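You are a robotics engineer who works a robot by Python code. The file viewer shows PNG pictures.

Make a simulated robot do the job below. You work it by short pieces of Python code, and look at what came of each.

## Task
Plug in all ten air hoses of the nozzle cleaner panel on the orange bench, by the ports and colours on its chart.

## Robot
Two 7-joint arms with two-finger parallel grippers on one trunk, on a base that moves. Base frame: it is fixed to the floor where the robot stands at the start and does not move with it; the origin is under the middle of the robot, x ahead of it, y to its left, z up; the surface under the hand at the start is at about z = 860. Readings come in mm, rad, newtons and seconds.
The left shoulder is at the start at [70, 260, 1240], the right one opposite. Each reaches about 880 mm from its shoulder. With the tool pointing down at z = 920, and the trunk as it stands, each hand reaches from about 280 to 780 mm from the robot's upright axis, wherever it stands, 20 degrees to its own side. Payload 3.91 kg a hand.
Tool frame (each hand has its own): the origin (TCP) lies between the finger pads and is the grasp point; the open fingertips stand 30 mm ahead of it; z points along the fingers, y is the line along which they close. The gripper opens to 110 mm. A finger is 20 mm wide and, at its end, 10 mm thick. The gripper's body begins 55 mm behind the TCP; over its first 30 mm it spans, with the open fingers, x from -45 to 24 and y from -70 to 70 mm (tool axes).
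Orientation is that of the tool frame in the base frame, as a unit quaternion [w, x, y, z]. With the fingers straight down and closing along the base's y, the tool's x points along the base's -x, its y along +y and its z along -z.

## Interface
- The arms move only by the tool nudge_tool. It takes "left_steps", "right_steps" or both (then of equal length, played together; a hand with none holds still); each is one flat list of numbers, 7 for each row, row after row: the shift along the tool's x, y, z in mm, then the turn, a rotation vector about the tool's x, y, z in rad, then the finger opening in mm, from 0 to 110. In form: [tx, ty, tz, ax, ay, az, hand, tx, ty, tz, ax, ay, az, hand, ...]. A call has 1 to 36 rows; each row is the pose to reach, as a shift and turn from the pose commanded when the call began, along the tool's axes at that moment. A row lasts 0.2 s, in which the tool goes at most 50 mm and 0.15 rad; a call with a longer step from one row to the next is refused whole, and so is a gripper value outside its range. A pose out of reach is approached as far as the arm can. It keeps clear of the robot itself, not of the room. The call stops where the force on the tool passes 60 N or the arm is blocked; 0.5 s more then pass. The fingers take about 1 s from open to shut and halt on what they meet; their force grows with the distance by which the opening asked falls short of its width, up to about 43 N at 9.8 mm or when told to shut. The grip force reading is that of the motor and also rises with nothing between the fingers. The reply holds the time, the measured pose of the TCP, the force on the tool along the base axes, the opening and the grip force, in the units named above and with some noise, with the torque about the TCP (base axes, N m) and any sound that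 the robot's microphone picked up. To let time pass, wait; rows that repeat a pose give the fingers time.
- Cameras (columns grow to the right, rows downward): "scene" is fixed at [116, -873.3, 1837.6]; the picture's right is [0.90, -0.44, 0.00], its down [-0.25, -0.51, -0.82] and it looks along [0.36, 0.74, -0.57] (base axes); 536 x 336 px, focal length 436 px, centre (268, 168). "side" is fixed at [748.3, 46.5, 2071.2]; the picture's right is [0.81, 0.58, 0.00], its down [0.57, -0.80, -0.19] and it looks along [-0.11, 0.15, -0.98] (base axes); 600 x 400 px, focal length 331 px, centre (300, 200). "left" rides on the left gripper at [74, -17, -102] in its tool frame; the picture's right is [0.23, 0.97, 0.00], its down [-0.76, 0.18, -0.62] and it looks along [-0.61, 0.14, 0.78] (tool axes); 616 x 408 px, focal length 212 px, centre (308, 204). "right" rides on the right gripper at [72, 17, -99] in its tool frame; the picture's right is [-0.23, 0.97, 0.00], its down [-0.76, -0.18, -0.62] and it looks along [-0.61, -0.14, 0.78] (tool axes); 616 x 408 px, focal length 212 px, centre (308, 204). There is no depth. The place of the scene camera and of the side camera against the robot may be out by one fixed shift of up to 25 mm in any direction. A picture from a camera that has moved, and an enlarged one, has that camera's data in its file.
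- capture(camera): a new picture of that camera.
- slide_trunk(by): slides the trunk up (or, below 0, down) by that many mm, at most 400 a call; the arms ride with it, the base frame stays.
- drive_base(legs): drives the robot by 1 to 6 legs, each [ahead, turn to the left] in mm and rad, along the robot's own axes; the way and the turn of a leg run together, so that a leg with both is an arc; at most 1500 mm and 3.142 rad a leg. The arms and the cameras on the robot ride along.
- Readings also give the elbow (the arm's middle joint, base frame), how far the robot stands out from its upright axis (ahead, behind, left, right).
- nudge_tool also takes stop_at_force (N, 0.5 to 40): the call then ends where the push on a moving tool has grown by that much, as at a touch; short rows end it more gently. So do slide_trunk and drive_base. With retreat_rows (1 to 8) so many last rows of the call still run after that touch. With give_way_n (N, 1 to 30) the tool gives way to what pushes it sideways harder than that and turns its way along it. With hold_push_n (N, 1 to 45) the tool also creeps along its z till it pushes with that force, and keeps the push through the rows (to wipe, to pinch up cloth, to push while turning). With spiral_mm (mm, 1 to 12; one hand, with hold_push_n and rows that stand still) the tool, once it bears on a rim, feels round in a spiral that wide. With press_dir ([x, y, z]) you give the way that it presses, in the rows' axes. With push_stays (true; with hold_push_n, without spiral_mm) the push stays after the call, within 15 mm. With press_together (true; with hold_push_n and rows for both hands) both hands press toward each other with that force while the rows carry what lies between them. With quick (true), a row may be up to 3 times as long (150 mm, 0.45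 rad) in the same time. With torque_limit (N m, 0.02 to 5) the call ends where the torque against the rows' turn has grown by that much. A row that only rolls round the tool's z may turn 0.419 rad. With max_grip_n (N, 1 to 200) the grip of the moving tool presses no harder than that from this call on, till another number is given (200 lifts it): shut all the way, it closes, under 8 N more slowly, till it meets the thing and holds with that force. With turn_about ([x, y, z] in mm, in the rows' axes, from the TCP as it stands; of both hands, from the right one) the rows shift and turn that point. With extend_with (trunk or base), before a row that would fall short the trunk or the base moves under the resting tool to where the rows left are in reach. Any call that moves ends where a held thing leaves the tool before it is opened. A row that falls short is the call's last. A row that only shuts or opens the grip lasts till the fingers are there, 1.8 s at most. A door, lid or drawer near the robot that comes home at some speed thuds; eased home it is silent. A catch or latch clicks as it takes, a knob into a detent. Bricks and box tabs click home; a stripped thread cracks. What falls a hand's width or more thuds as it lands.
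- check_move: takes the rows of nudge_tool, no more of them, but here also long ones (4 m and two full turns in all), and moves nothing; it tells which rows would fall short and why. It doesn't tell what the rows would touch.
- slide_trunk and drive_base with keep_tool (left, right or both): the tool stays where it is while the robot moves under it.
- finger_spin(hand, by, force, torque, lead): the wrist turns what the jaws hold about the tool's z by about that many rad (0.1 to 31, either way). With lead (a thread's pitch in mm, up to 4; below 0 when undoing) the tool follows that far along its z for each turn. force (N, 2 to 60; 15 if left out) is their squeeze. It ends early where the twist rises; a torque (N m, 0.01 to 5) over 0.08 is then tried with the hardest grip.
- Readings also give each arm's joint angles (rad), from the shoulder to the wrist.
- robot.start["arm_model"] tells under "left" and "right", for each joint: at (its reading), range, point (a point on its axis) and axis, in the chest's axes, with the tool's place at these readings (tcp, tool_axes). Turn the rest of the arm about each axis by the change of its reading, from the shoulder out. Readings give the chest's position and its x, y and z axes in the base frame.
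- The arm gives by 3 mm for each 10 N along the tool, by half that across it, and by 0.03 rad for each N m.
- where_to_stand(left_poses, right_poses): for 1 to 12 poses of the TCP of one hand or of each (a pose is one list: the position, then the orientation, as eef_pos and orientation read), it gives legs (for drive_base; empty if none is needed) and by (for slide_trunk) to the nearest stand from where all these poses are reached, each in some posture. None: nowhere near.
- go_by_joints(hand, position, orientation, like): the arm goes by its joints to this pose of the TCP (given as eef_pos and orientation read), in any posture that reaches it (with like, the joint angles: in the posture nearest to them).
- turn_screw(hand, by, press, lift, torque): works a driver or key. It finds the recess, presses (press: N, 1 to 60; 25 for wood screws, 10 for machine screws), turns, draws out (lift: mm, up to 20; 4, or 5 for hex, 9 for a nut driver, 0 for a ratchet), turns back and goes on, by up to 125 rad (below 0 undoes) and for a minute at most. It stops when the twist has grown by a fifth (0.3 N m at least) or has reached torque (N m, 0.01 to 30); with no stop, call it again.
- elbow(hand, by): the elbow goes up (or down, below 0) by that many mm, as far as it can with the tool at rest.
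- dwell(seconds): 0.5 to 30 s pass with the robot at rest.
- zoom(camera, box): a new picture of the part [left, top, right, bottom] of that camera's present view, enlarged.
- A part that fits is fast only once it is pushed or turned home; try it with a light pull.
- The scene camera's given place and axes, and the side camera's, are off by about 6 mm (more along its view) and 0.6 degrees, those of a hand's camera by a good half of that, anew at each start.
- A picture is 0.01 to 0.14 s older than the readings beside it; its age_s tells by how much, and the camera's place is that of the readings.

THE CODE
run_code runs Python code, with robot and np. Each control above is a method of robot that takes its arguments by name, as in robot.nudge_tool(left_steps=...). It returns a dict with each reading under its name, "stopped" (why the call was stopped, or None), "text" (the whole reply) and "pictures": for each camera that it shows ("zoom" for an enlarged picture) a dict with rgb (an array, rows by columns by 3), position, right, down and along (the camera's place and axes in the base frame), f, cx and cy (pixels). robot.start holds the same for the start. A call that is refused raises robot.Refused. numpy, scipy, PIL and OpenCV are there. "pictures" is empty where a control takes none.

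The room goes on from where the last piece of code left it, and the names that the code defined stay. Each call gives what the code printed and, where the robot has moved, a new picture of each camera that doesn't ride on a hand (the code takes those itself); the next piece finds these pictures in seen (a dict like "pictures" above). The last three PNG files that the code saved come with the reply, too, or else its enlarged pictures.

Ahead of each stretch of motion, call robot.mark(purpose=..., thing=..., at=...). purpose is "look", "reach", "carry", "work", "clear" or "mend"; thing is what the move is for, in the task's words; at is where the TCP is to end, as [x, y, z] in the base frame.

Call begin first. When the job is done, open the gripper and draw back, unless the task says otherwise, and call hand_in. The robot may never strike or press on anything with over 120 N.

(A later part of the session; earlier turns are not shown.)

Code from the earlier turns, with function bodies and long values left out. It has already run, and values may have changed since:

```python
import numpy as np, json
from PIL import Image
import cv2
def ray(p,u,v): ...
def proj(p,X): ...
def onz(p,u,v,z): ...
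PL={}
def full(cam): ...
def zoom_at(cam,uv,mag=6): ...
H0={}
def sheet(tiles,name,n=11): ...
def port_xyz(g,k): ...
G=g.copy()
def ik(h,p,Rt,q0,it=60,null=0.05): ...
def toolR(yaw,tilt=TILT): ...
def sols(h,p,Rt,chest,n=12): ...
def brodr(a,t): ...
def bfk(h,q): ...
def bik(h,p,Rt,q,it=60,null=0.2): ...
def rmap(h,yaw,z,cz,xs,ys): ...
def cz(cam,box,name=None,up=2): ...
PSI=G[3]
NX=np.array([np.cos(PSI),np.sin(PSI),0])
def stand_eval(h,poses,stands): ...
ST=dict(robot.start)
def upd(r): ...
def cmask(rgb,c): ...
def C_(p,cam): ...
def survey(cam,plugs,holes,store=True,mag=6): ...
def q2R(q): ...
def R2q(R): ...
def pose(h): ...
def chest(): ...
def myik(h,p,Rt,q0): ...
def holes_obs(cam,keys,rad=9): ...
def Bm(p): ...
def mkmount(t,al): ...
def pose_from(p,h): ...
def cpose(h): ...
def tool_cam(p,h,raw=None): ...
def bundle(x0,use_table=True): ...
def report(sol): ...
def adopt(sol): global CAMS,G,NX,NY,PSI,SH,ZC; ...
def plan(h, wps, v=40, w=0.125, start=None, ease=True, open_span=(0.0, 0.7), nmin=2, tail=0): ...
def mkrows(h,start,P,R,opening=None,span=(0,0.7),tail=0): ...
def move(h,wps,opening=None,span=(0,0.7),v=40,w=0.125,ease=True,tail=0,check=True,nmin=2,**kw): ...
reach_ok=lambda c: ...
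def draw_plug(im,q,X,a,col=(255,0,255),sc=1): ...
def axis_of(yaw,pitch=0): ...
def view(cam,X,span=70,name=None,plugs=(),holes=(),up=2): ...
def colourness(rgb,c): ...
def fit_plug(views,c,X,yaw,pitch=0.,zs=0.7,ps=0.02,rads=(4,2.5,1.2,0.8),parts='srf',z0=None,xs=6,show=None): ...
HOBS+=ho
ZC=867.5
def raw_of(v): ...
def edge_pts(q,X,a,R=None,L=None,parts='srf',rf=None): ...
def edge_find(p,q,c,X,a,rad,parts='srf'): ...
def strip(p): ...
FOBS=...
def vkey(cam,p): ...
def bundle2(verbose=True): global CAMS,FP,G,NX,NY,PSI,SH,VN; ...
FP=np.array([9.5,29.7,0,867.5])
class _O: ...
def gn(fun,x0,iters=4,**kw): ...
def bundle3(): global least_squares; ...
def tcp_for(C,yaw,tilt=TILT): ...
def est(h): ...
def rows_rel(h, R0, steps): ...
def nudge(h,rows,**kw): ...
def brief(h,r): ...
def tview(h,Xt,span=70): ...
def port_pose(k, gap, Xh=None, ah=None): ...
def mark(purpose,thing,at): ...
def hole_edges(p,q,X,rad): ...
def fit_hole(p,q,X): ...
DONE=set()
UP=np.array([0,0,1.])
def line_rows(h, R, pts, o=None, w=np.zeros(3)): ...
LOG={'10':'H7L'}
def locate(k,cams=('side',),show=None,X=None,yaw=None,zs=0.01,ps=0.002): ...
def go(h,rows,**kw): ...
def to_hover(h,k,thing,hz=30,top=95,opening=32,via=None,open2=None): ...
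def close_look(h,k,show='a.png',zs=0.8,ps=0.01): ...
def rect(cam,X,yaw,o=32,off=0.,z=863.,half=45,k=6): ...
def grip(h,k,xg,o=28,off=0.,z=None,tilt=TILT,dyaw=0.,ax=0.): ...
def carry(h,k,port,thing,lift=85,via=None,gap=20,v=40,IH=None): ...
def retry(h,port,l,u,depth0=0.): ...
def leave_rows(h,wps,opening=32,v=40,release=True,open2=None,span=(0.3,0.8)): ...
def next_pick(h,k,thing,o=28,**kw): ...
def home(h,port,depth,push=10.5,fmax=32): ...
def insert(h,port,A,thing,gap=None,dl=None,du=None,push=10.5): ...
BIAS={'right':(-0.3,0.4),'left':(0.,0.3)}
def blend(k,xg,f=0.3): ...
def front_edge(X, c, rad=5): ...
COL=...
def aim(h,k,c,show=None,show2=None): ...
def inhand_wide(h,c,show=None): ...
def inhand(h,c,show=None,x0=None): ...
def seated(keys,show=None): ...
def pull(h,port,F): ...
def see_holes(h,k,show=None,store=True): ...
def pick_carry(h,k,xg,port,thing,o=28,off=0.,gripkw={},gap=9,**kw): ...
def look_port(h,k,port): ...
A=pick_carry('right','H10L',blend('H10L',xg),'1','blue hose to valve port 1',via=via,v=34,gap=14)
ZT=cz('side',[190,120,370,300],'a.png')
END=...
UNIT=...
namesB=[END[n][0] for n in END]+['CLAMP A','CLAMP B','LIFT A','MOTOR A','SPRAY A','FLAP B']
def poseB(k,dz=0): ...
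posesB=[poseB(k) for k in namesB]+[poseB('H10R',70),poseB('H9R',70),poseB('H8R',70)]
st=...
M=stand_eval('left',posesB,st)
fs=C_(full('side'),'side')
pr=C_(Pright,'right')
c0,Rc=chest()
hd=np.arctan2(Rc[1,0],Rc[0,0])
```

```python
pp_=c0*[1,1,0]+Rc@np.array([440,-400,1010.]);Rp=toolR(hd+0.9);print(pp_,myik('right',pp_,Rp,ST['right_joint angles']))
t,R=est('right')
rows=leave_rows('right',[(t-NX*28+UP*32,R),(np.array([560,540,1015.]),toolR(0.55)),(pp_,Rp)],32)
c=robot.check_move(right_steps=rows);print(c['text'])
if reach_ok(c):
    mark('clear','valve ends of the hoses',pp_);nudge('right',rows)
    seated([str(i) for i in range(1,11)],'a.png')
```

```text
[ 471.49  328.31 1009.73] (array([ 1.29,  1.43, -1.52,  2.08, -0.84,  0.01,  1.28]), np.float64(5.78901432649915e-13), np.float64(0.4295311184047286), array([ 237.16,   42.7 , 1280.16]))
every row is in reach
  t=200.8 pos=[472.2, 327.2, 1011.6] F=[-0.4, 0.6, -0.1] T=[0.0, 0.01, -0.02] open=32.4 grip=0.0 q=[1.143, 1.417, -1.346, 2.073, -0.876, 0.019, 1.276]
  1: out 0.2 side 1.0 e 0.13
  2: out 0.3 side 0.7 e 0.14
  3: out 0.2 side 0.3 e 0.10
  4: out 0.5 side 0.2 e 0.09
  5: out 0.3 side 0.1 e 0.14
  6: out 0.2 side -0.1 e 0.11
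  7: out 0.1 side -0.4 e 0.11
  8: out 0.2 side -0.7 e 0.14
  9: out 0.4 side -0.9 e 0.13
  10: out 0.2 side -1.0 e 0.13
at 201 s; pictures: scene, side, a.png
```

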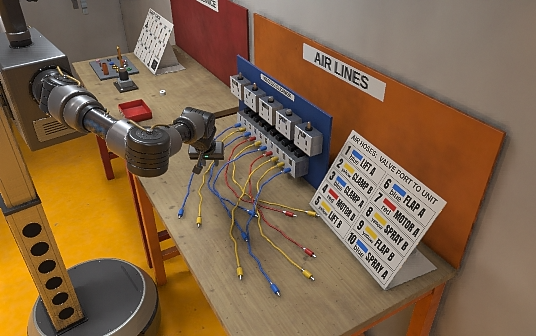

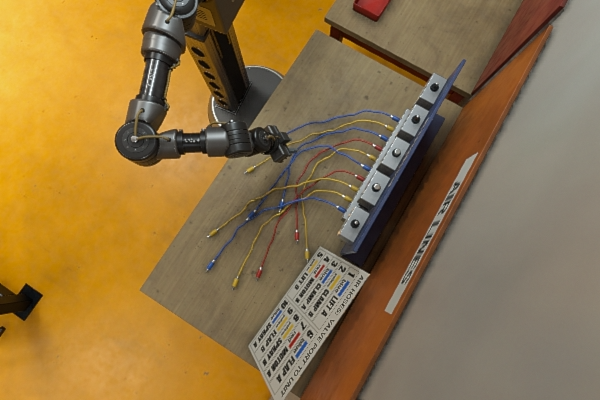

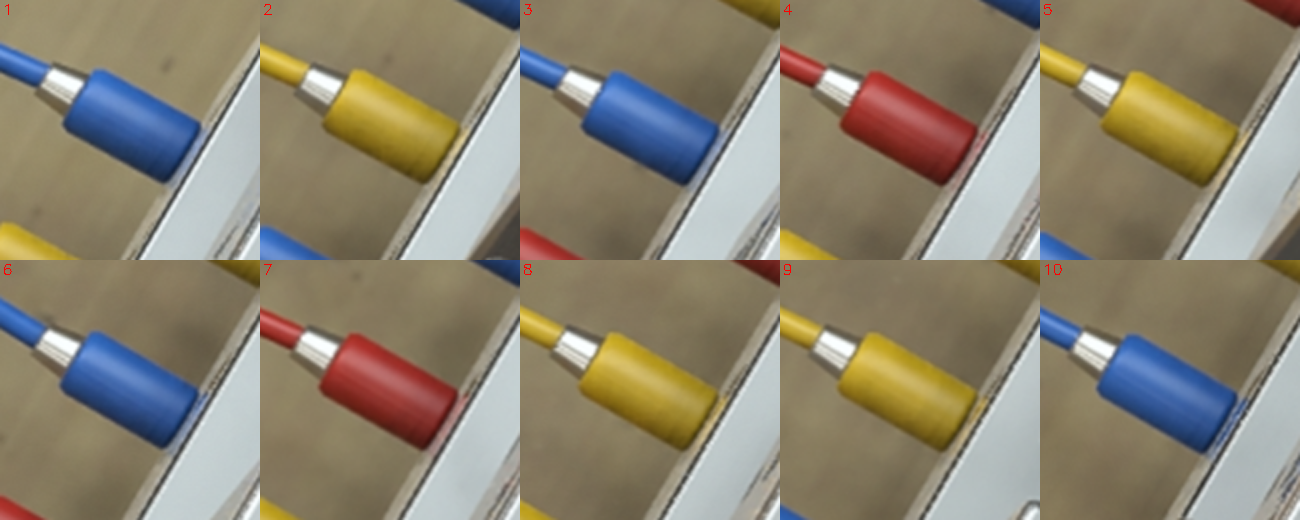

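```python
bx,by,hd=ST['robot x, y, heading'];tx,ty,th=5.,55.,np.radians(-16)
a=np.arctan2(ty-by,tx-bx)
mark('reach','free ends of the air hoses (second stand)',[490,395,1440])
r=upd(robot.slide_trunk(by=70))
r=upd(robot.drive_base(legs=[[0,float(a-hd)],[float(np.hypot(tx-bx,ty-by)),0],[0,float(th-a)]]));print(r['text'])
ho,tiles=holes_obs('left',H0,rad=9)
if tiles: sheet(tiles,'a.png',8)
fl=full('left');FZL={}
for nm,sg,fn in(('m',-1,'b.png'),('p',1,'c.png')):
    uv=proj(tool_cam(C_(fl,'left'),'left',fl),np.array([0,55*sg,22.]));p=zoom_at('left',uv,6);FZL[nm]=tool_cam(strip(p),'left')
    im=cv2.resize(p['rgb'],None,fx=2,fy=2,interpolation=cv2.INTER_CUBIC);im=np.clip(im*1.5,0,255).astype(np.uint8)
    P=proj(tool_cam(C_(p,'left'),'left',p),np.array([[FP[0],(55+FP[2])*sg,FP[1]],[-FP[0],(55+FP[2])*sg,FP[1]]]))*2;print(P)
    for u in P: cv2.circle(im,tuple(np.round(u).astype(int)),4,(255,0,255),1)
    Image.fromarray(im).save(fn)
```

```text
time: 212.9
left_eef_pos: [492.7, 393.0, 1443.5]
left_orientation: [0.0, 0.139, 0.99, 0.0]
left_wrist_force: [-0.1, -0.7, 0.0]
left_ft_torque: [-0.01, -0.02, -0.04]
left_opening: 110.0
left_grip_force: 0.1
left_joint angles: [-0.059, 2.513, 0.272, 1.843, -1.365, 0.935, 2.115]
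left_elbow: [252.5, 479.0, 1682.2]
right_eef_pos: [321.3, -452.7, 1081.1]
right_orientation: [0.269, -0.291, 0.914, 0.091]
right_wrist_force: [-0.5, -0.5, -0.7]
right_ft_torque: [0.01, -0.06, 0.01]
right_opening: 32.4
right_grip_force: 0.1
right_joint angles: [1.194, 1.419, -1.401, 2.077, -0.867, 0.019, 1.281]
right_elbow: [-16.7, -594.3, 1347.5]
trunk travel left (down, up): [-883.0, 57.0]
robot x, y, heading: [5.7, 53.1, -0.278]
stands out: [481.0, 284.0, 555.0, 701.0]
chest position: [6.4, 53.5, 1373.6]
chest axes: [[0.9616, -0.2745, 0.0], [0.2745, 0.9616, 0.0005], [-0.0001, -0.0005, 1.0]]
[[644.59 181.61]
 [645.45 484.14]]
[[661.34 208.85]
 [527.55 453.68]]
at 213 s; pictures: scene, side, a.png, b.png, c.png
```

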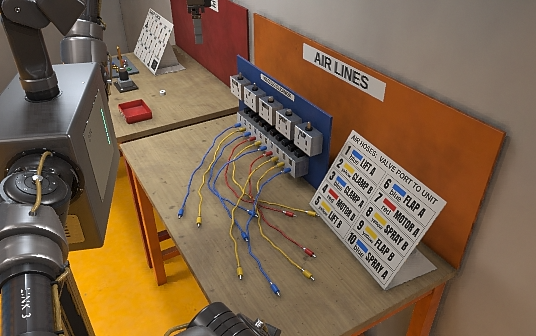

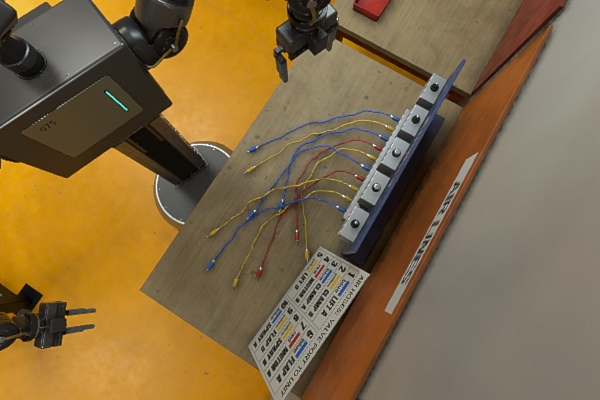

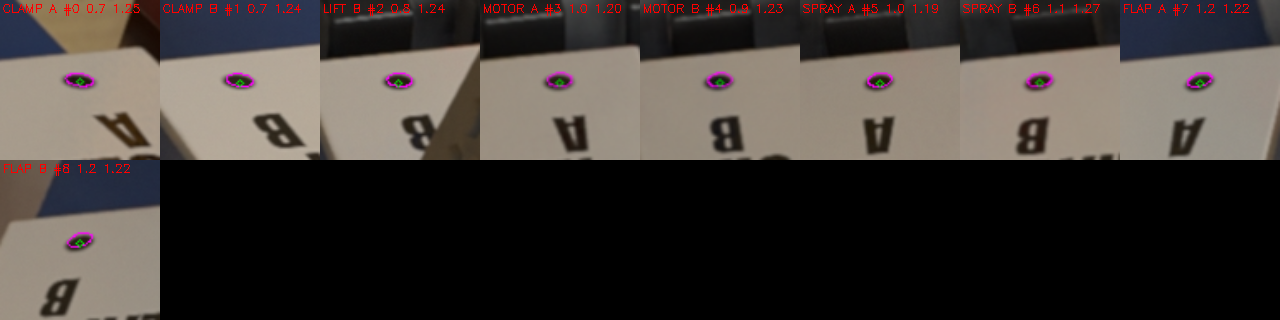

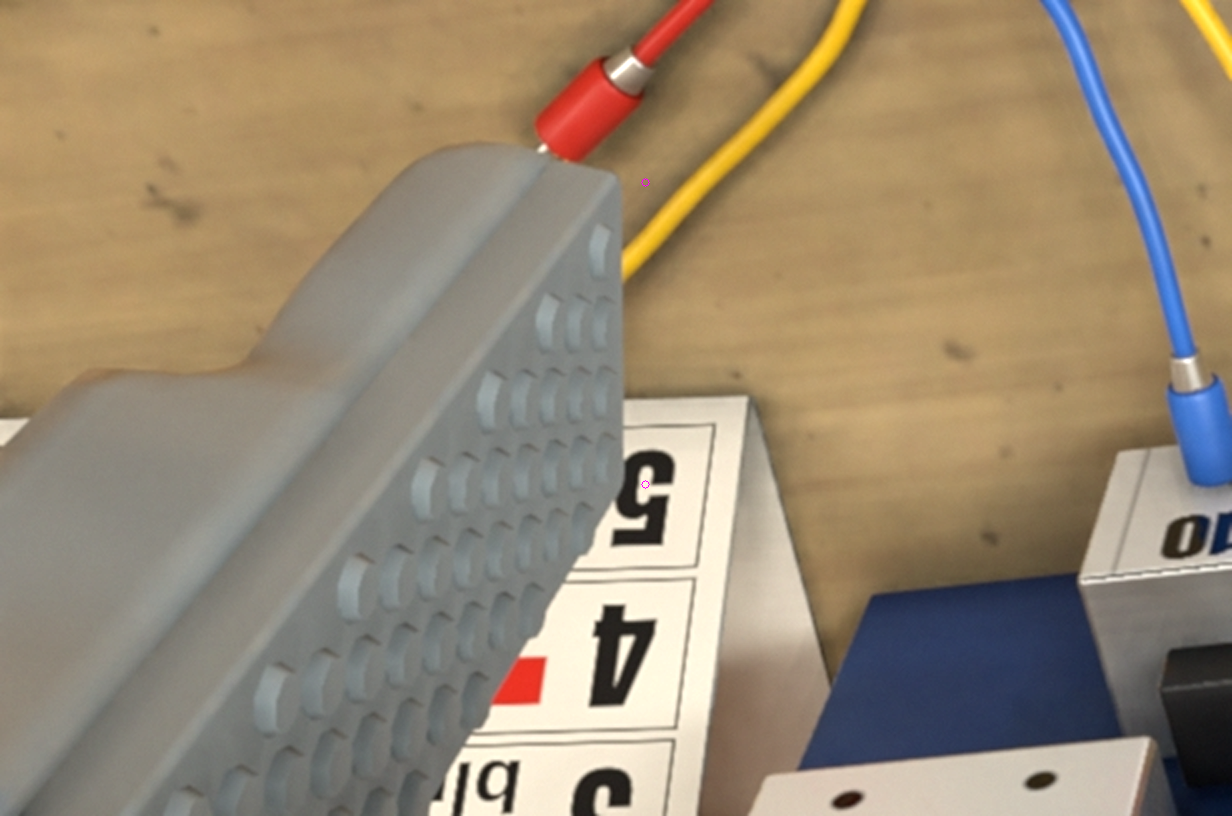

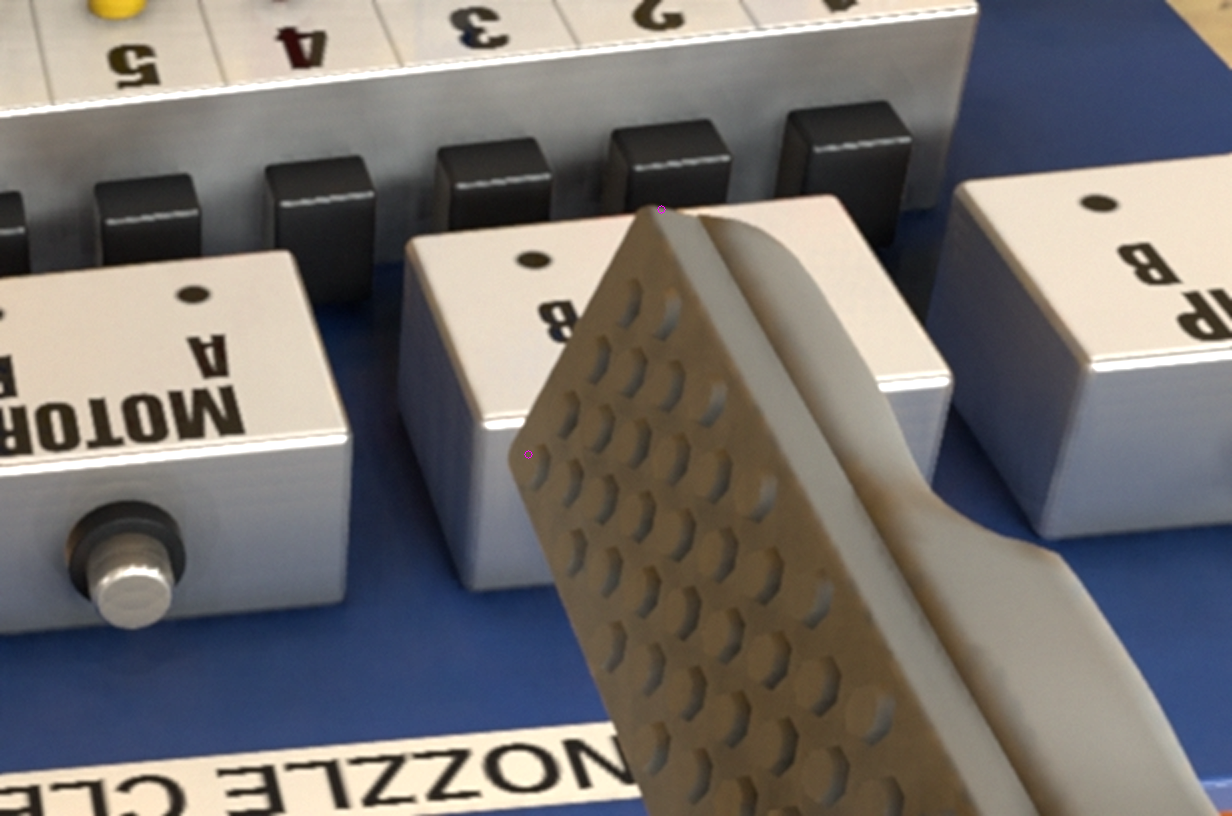

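```python
HOBS+=ho
FOBS+=[('left',FZL['m'],1,-55,np.array([620,176])/2),('left',FZL['m'],-1,-55,np.array([622,486])/2),('left',FZL['p'],1,55,np.array([650,204])/2),('left',FZL['p'],-1,55,np.array([508,457])/2)]
k='H10R';x,e=locate(k);PL[k].update(X=x[:3],yaw=x[3])
p,Rt=tcp_for(PL[k]['X']+[0,0,85],PL[k]['yaw'])
q,e,mg,el=myik('left',p,Rt,[1.3,.6,-1.5,1.8,-.8,-.1,1.0]);print(p,q,e,mg,el)
print(myik('left',*port_pose('LIFT A',0),q))
if e<1 and mg>0.2:
    mark('reach','free end of the blue hose from port 1',tcp_for(PL[k]['X'],PL[k]['yaw'])[0])
    r=upd(robot.go_by_joints(hand='left',position=[float(v) for v in p],orientation=R2q(Rt),like=[float(v) for v in q]));brief('left',r)
    Image.fromarray(full('left')['rgb']).resize((1232,816),Image.LANCZOS).save('b.png')
    ho,tiles=holes_obs('left',[u for u in H0 if u not in DONE],rad=12)
    if tiles: sheet(tiles,'c.png',8)
    xg,e=close_look('left',k)
```

```text
H10R at [337.17 275.1  867.5 ] yaw [-117.47   -0.  ] moved 0.1 e 0.1
[344.47 289.16 976.46] [ 0.94  1.36 -1.62  2.25 -0.8  -0.    0.49] 3.773050739167384e-13 0.2623859787827394 [ 329.43  609.58 1308.15]
(array([ 1.16,  1.43, -1.37,  1.31, -0.79, -0.12,  1.76]), np.float64(1.7566369957909214e-13), np.float64(0.6773551587078893), array([ 323.44,  618.22, 1345.67]))
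  t=216.3 pos=[344.9, 288.4, 976.1] F=[1.0, 0.0, -0.8] T=[0.02, 0.0, 0.01] open=110.0 grip=0.1 q=[0.874, 1.36, -1.529, 2.251, -0.826, 0.003, 0.496]
  H10R close: along -2.0 across -1.1 up 0.4 yaw -0.3 pitch -1.1 e 0.47
at 216 s; pictures: scene, side, b.png, a.png
```

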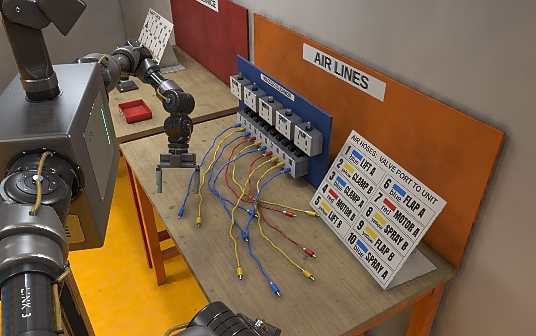

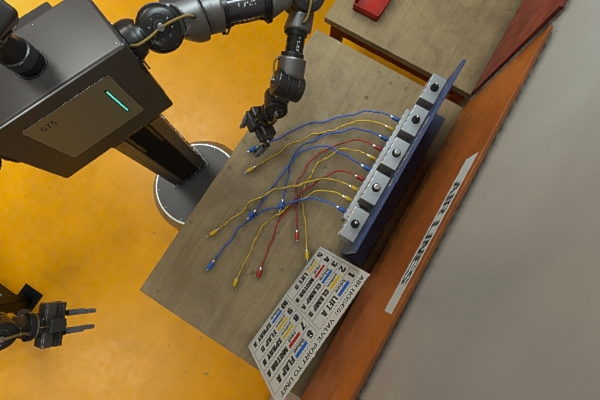

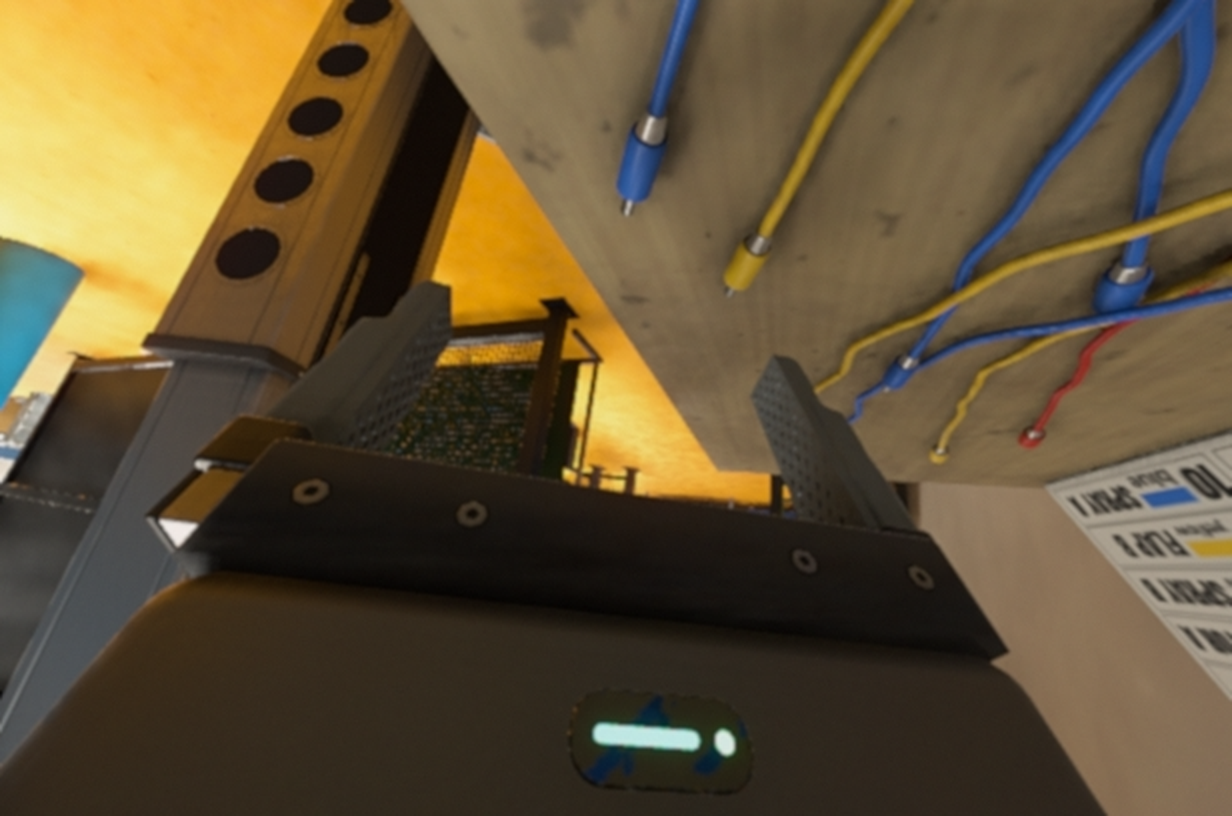

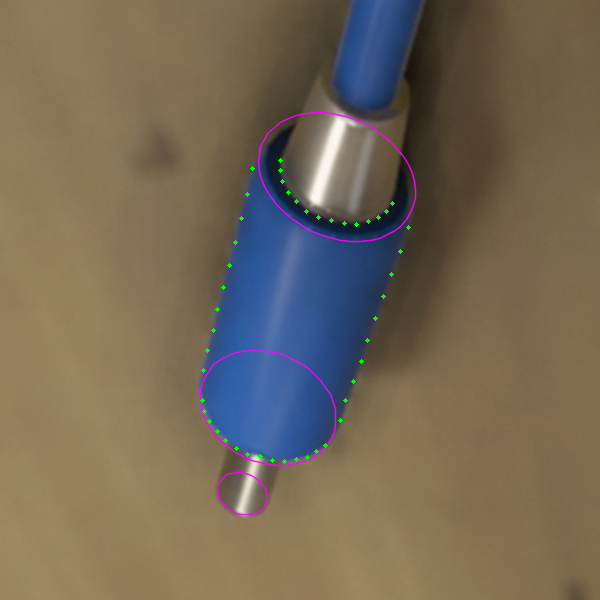

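```python
bundle3()
x,e=locate(k);PL[k].update(X=x[:3],yaw=x[3])
move('left',[tcp_for(PL[k]['X']+[0,0,30],PL[k]['yaw'])],opening=32,v=22,span=(0,0.6))
xg,e=close_look('left',k)
Image.fromarray(np.hstack([rect('left',xg[:3],xg[3],28),rect('scene',xg[:3],xg[3],28)])).save('b.png')
```

```text
scene [ 1.29 -0.18 12.1 ] [ 2.45 -0.2   3.12]
side [-3.79 -0.46  0.43] [ 1.2   0.72 -5.04]
left [ 0.36 -1.66  0.75] [-2.35 -1.12 -1.17]
right [ -0.86  -2.   -10.77] [ 0.16 -7.59  3.97]
sh [-15.24 -11.96  -4.51] g [ 741.32  469.36  921.84    0.07   43.95    9.93   -0.01 1046.67  125.84   47.9 ] psi 0.0736 fp [  9.52  29.86   0.78 867.94]
[0.38, 0.27, 0.54, 0.54, 0.32] fing [ 0.09 -0.09 -0.02 -0.07 -0.04 -0.05  0.1   0.33 -0.12 -0.07 -0.01  0.26 -0.01 -0.03  0.03  0.11  0.09 -0.06 -0.25  0.13  0.22 -0.15]
left [ 157.1 1123.1 1474.2] [-0.7  -0.09 -0.16] [-1.66 -1.19 -0.35]
left [ 299.9  442.6 1415. ] [-0.04 -0.03 -0.08] [ 0.2   0.47 -0.28]
left [ 417.8  396.4 1545.2] [-0.11 -0.18 -0.56] [ 1.11 -0.79  0.54]
right [ 181.2  727.9 1518.9] [0.27 0.03 0.04] [-0.38  1.3  -0.65]
right [ 241.4   52.7 1458.9] [ 0.56 -0.08  0.11] [ 0.22  1.03 -1.4 ]
right [423.9 322.5 967.6] [-0.36 -1.01 -0.61] [ 0.82 -1.91  0.69]
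right [ 426.4  322.6 1027. ] [-0.45 -0.38 -0.22] [ 0.83 -1.6   1.16]
right [426.5 318.3 933.2] [-0.54  0.85  0.31] [-0.89 -0.74 -0.06]
right [426.9 316.5 934.5] [0.4  0.   0.34] [0.18 0.4  0.04]
right [561.5 626.5 989.9] [-0.33  0.24  0.11] [-0.38 -0.54  0.06]
right [563.6 580.8 991.7] [ 0.3  -0.45  0.03] [ 0.62  0.36 -0.34]
right [565.6 582.7 993.4] [ 0.27 -0.42 -0.07] [ 0.63  0.41 -0.06]
right [569.3 538.9 992.8] [ 0.02 -0.6   0.03] [ 0.76 -0.04 -0.72]
right [571.8 319.3 990.5] [ 0.03 -0.68  0.12] [ 0.93 -0.14 -0.53]
right [572.3 495.1 992.7] [-0.72 -0.75 -0.54] [ 1.43 -0.15  0.78]
right [576.6 277.2 989.8] [ 0.54 -0.21 -0.35] [0.41 0.99 0.2 ]
right [576.8 408.  990.3] [-0.39  0.38  0.31] [-0.66 -0.98  0.06]
right [580.2 452.3 991.1] [0.02 0.8  0.44] [-1.21 -0.44  0.12]
right [581.5 363.5 991.7] [ 0.1  0.4 -0.4] [-0.41  0.93  0.27]
right [591.5 364.1 992.4] [ 0.33 -0.03  0.29] [-0.84 -0.38 -0.4 ]
right [592.2 321.2 993.1] [ 0.03 -0.06 -0.14] [0.2  0.24 0.4 ]
  H10R at [337.29 275.24 867.5 ] yaw [-117.65   -0.  ] moved 0.2 e 0.11
  t=217.8 pos=[344.5, 289.1, 923.1] F=[0.8, -0.4, -0.2] T=[0.01, 0.03, -0.02] open=31.5 grip=0.1 q=[0.803, 1.281, -1.613, 2.115, -0.714, -0.031, 0.38]
  H10R close: along -3.4 across -0.3 up 0.8 yaw -0.1 pitch -0.7 e 0.37
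at 218 s; pictures: scene, side, a.png, b.png
```

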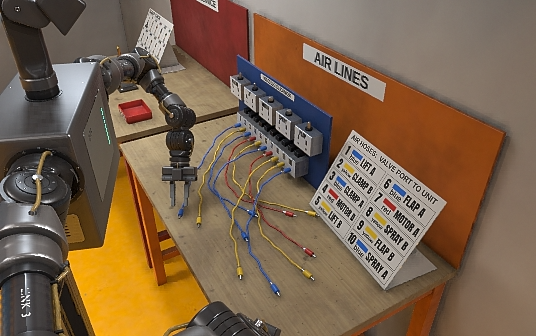

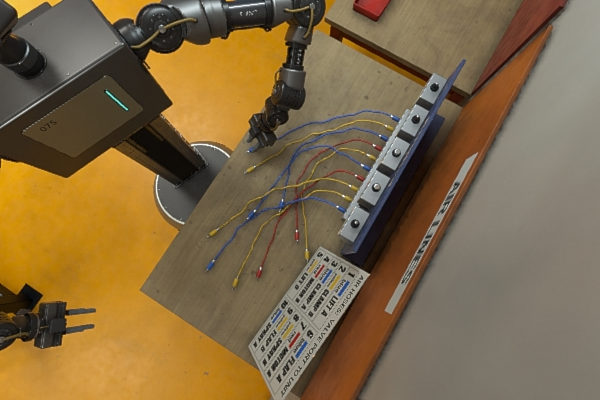

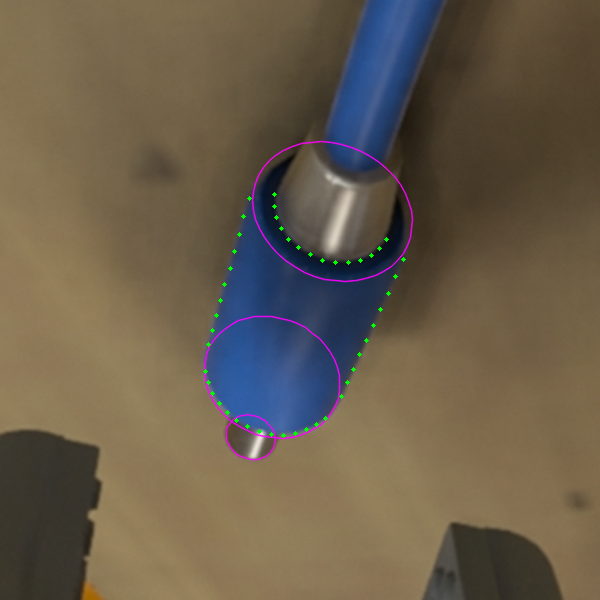

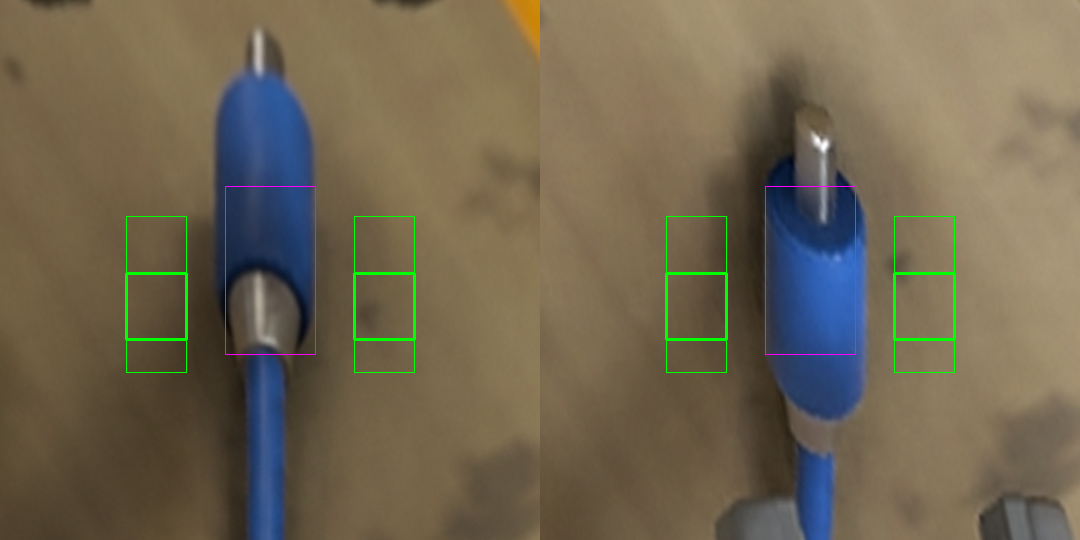

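```python
def look_port(h,k,port):
    import os
    A=aim(h,port,PL[k]['c'],'a.png','h.png');Xc=A['t']+A['R']@A['Xh']
    view('side',A['tip'],70,'b.png',[(Xc,A['a'])],[port_xyz(G,port)],up=1)
    im=Image.new('RGB',(1524,612));im.paste(Image.open('a.png'),(0,0));im.paste(Image.open('b.png'),(924,0))
    if A['n']: im.paste(Image.open('h.png'),(924,405))
    im.save('a.png')
    for f_ in('b.png','h.png'):
        if os.path.exists(f_): os.remove(f_)
    cz('scene',[150,70,350,270],'c.png');return A
via=[(np.array([378,345,965.]),toolR(-1.62)),(np.array([470,480,1030.]),toolR(-0.85)),(np.array([590,585,1072.]),toolR(-0.15))]
A=pick_carry('left','H10R',blend('H10R',xg,0.5),'LIFT A','blue hose from port 1 to LIFT A',via=via,v=36,gap=12)
```

```text
t=219.7 pos=[346.3, 289.5, 892.2] F=[0.2, 0.1, 0.4] T=[-0.02, -0.06, 0.01] open=27.5 grip=0.0 q=[0.749, 1.234, -1.627, 2.023, -0.661, -0.024, 0.319]
  t=220.5 pos=[346.0, 289.6, 892.0] F=[0.4, 0.0, 0.4] T=[-0.03, 0.0, -0.01] open=14.0 grip=42.5 q=[0.745, 1.237, -1.627, 2.026, -0.651, -0.028, 0.311]
   > left_mean force: [0.03, 0.04, -0.02]
   > right_mean force: [0.24, 0.02, 0.16]
  in hand: axial 1.7 up -0.5 side 0.0 pitch(down+) -0.6 yaw -0.1 cost 3.6
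  t=225.4 pos=[684.4, 615.7, 1069.6] F=[0.2, 0.1, 0.4] T=[-0.02, -0.04, -0.01] open=14.0 grip=43.1 q=[0.99, 1.449, -1.175, 1.349, -0.827, -0.147, 1.758]
  in hand: axial 1.7 up -0.6 side 0.0 pitch(down+) -0.7 yaw 0.4 cost 2.6
  holes [('CLAMP A', -1.6, 1.0, 3.64, 48), ('CLAMP B', -1.0, 0.9, 3.65, 48), ('LIFT A', -0.0, 0.7, 3.6, 27), ('LIFT B', 0.4, 0.7, 3.66, 48), ('MOTOR A', 1.4, 0.6, 3.65, 48), ('MOTOR B', 1.9, 0.4, 3.65, 48)]
  gap hand 11.2 top 12.2 (13.5) -> ahead 12.0 left 0.4 up 1.7; plug yaw off -0.3 pitch up -0.1; holes 6
at 226 s; pictures: scene, side, a.png, c.png
```

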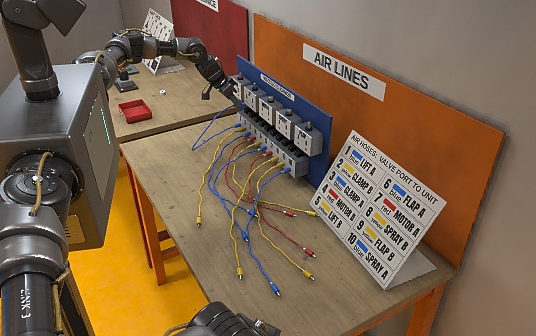

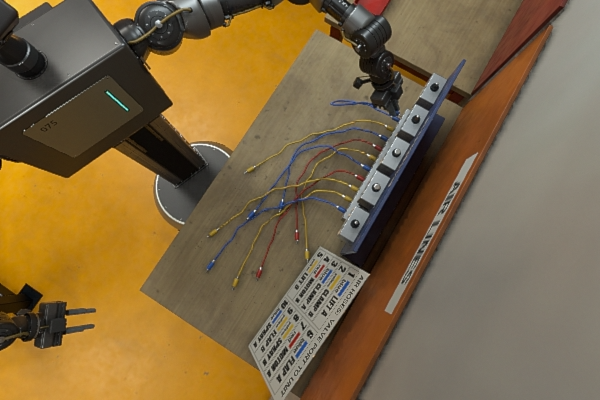

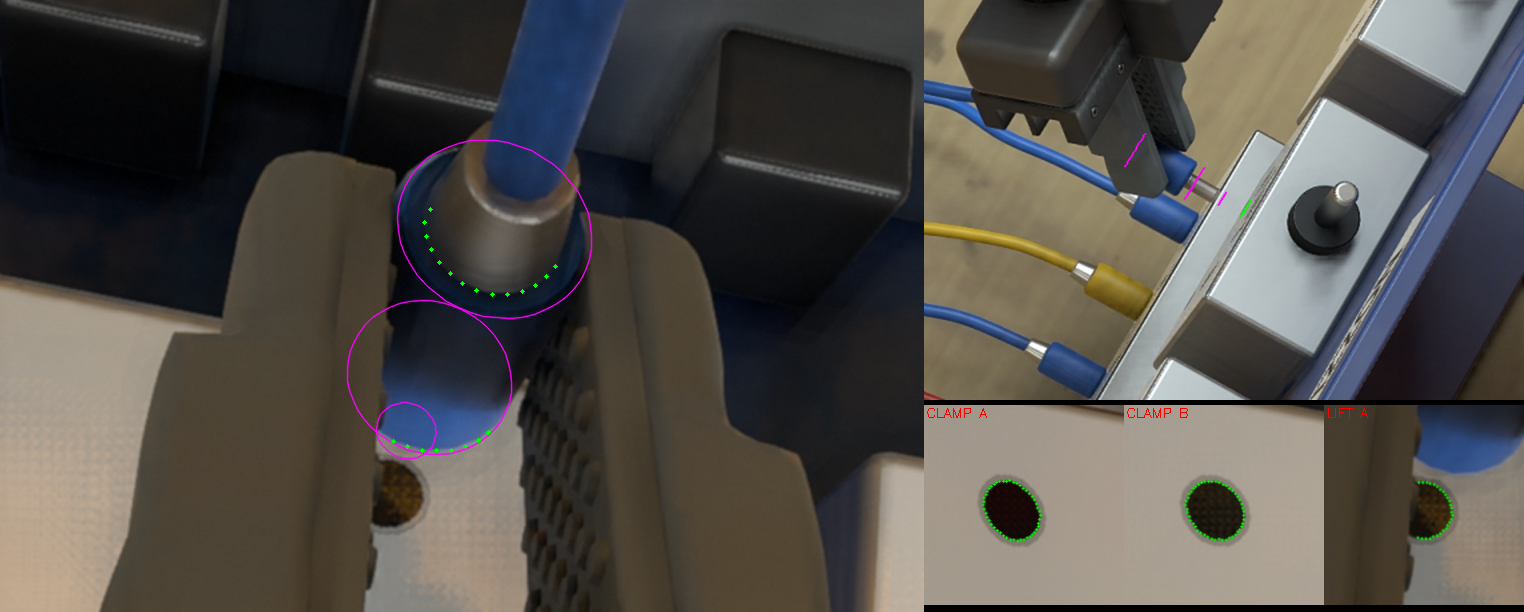

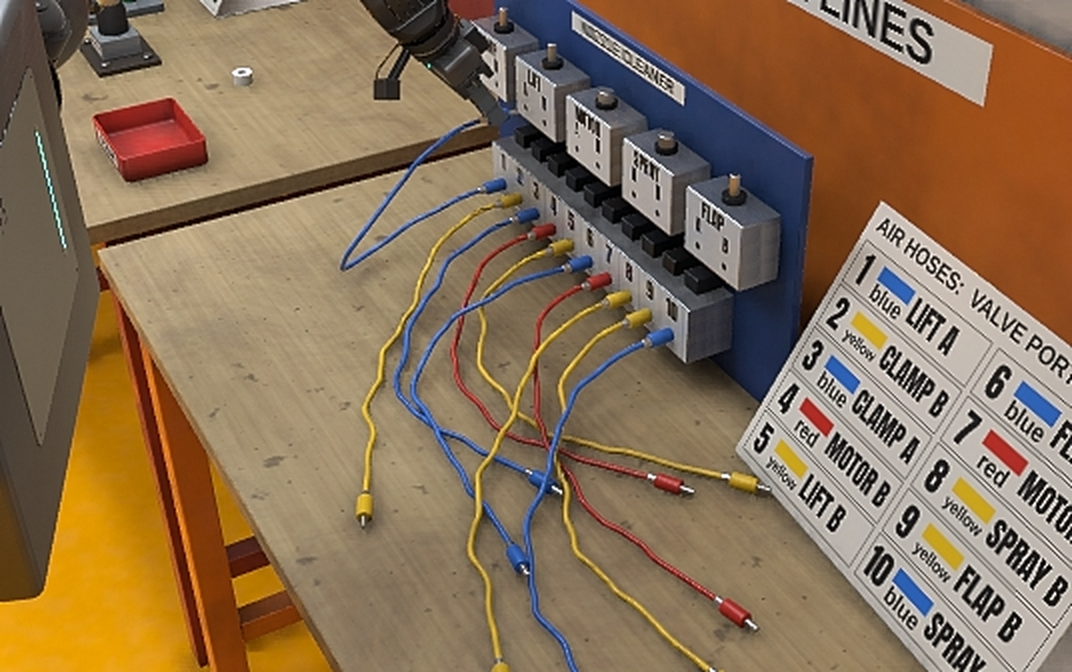

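```python
ok=insert('left','LIFT A',A,'push the blue plug into LIFT A')
view('side',port_xyz(G,'LIFT A')-NX*15,70,'b.png',up=1);inhand('left','blue');
```

```text
t=227.3 pos=[700.6, 617.3, 1070.6] F=[-4.4, -0.7, 0.5] T=[0.0, 0.03, 0.04] open=14.0 grip=43.2 q=[1.051, 1.398, -1.204, 1.257, -0.85, -0.134, 1.714]
  depth 3.5 F -4.4 side -0.4
  t=229.1 pos=[711.7, 618.0, 1072.7] F=[-19.9, -3.2, -0.6] T=[-0.1, 0.35, 0.0] open=14.0 grip=43.2 q=[1.082, 1.346, -1.197, 1.161, -0.892, -0.12, 1.663]
   > heard: snap
  pressed 10.9 F -20.1 snap True
  t=230.3 pos=[710.5, 617.2, 1071.9] F=[1.8, 1.6, 1.4] T=[0.03, -0.1, 0.12] open=14.0 grip=42.6 q=[1.051, 1.379, -1.194, 1.222, -0.848, -0.133, 1.695]
  pulled F 1.9 came -1.1
  t=230.8 pos=[710.4, 617.3, 1071.7] F=[6.1, 0.6, 3.6] T=[0.04, -0.25, 0.05] open=14.0 grip=42.7 q=[1.045, 1.384, -1.192, 1.232, -0.838, -0.133, 1.7]
  pulled F 6.1 came -1.4
  in hand: axial 1.6 up -0.6 side 0.1 pitch(down+) -0.7 yaw -0.0 cost 2.9
at 231 s; pictures: scene, side, b.png
```

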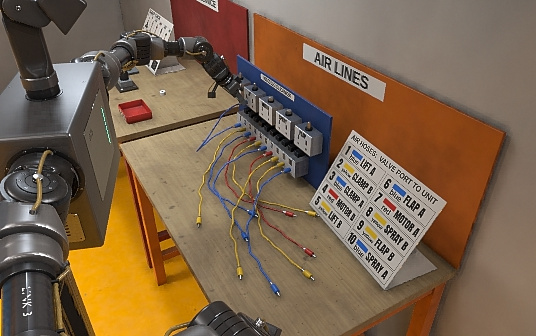

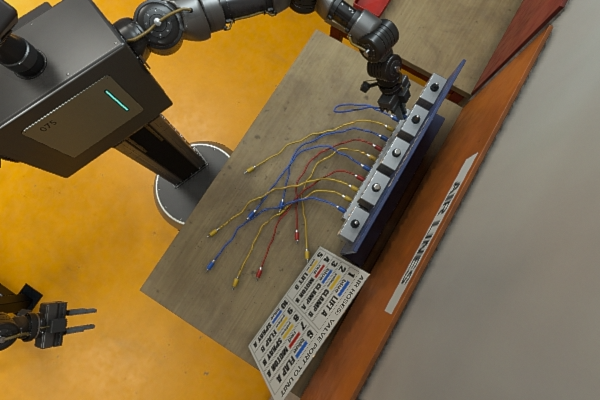

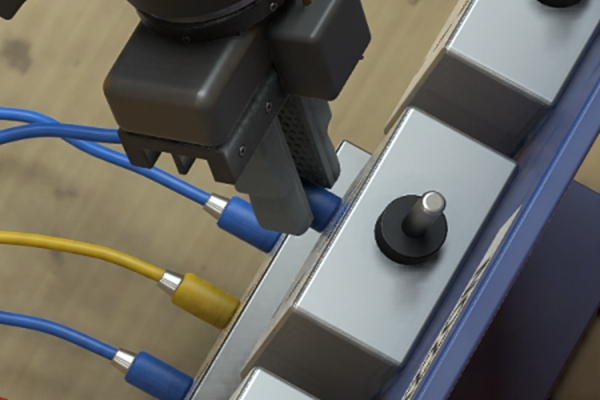

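```python
CMP=0.53
def relocate(k,show=None):
    x,e=locate(k,show=show)
    if e<0.3: PL[k].update(X=x[:3],yaw=x[3]);return True
    print('LOCATE?');return False
if relocate('H9R'): xg=next_pick('left','H9R','free end of the yellow hose from port 2')
seated(['LIFT A'],'c.png')
```

```text
H9R at [378.66 206.4  867.5 ] yaw [-111.46   -0.  ] moved 0.1 e 0.11
  t=236.3 pos=[382.3, 220.6, 926.0] F=[0.2, 1.6, 0.6] T=[-0.02, 0.01, 0.01] open=31.3 grip=0.1 q=[0.813, 1.119, -1.496, 2.08, -0.787, -0.091, 0.607]
  H9R close: along -3.3 across -0.7 up 0.9 yaw 0.1 pitch -0.6 e 0.37
  LIFT A: out 0.4 side 0.6 e 0.12
at 236 s; pictures: scene, side, a.png, b.png, c.png
```

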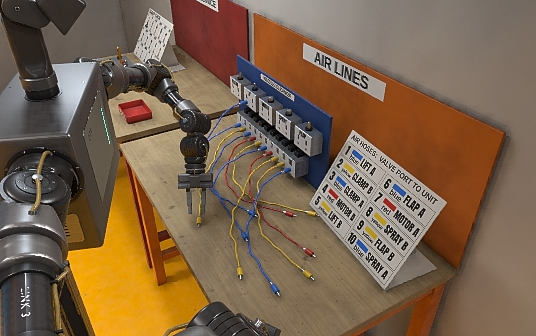

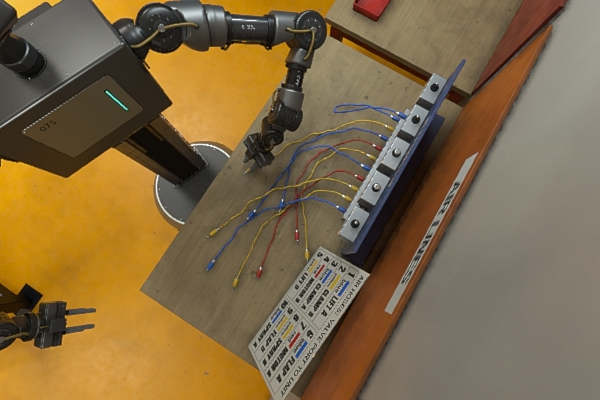

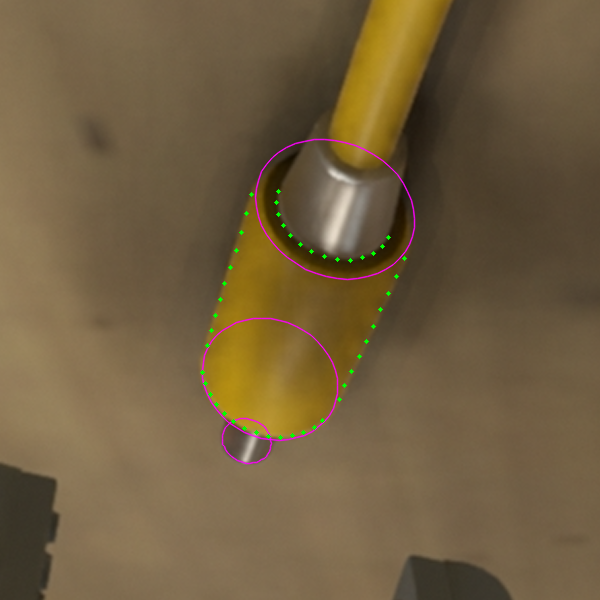

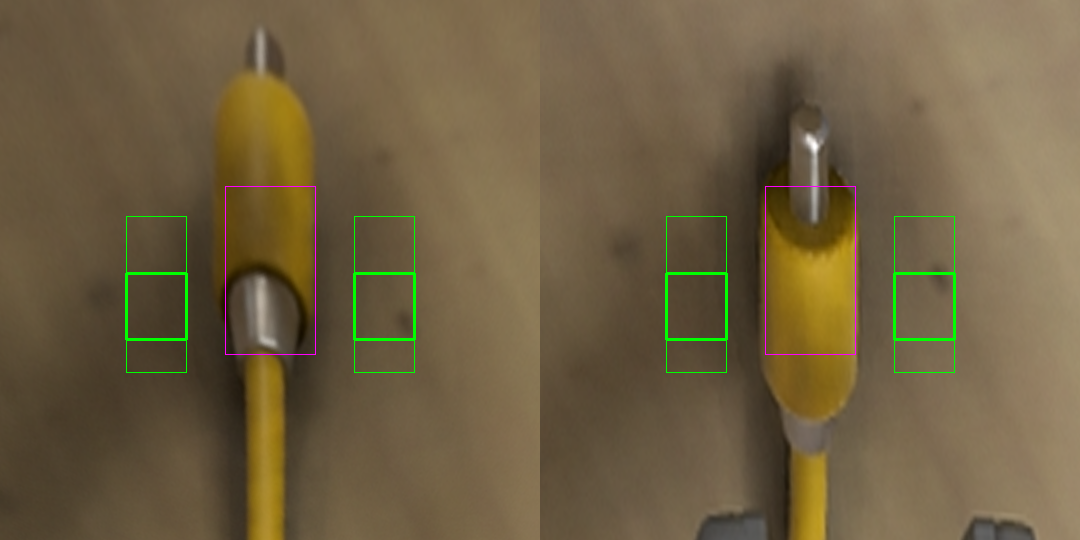

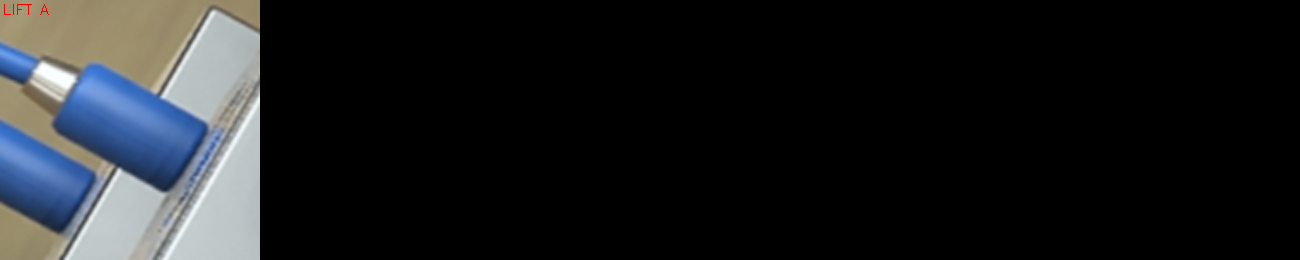

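```python
via=[(np.array([398,285,965.]),toolR(-1.55)),(np.array([440,470,1030.]),toolR(-0.85)),(np.array([545,665,1078.]),toolR(-0.12))]
A=pick_carry('left','H9R',blend('H9R',xg,0.4),'CLAMP B','yellow hose from port 2 to CLAMP B',via=via,v=36,gap=9)
```

```text
t=238.4 pos=[384.8, 222.6, 891.7] F=[-0.6, 0.3, -0.1] T=[0.04, -0.01, 0.0] open=28.6 grip=0.0 q=[0.749, 1.082, -1.508, 1.988, -0.717, -0.106, 0.52]
  t=239.2 pos=[384.9, 222.7, 891.3] F=[-0.1, 0.9, 0.7] T=[-0.04, 0.02, -0.04] open=13.8 grip=42.5 q=[0.749, 1.082, -1.508, 1.986, -0.717, -0.106, 0.518]
   > left_mean force: [0.27, 0.23, -0.18]
   > right_mean force: [0.11, -0.14, 0.09]
  in hand: axial 1.4 up -0.9 side 0.0 pitch(down+) -0.6 yaw -0.2 cost 1.9
  t=244.5 pos=[679.4, 691.2, 1073.5] F=[1.4, -0.8, -0.9] T=[0.0, 0.02, 0.02] open=13.8 grip=43.0 q=[0.853, 1.443, -0.993, 1.08, -0.841, 0.012, 1.536]
  in hand: axial 1.1 up -0.9 side -0.0 pitch(down+) -0.3 yaw 0.2 cost 1.0
  holes [('CLAMP A', 0.2, -1.6, 3.7, 35), ('CLAMP B', 0.0, -1.6, 3.76, 19), ('LIFT B', -0.1, -1.6, 3.7, 48)]
  gap hand 10.5 top 11.0 (12.2) -> ahead 11.0 left 2.1 up -1.9; plug yaw off -0.0 pitch up -0.1; holes 3
at 244 s; pictures: scene, side, a.png, c.png
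```

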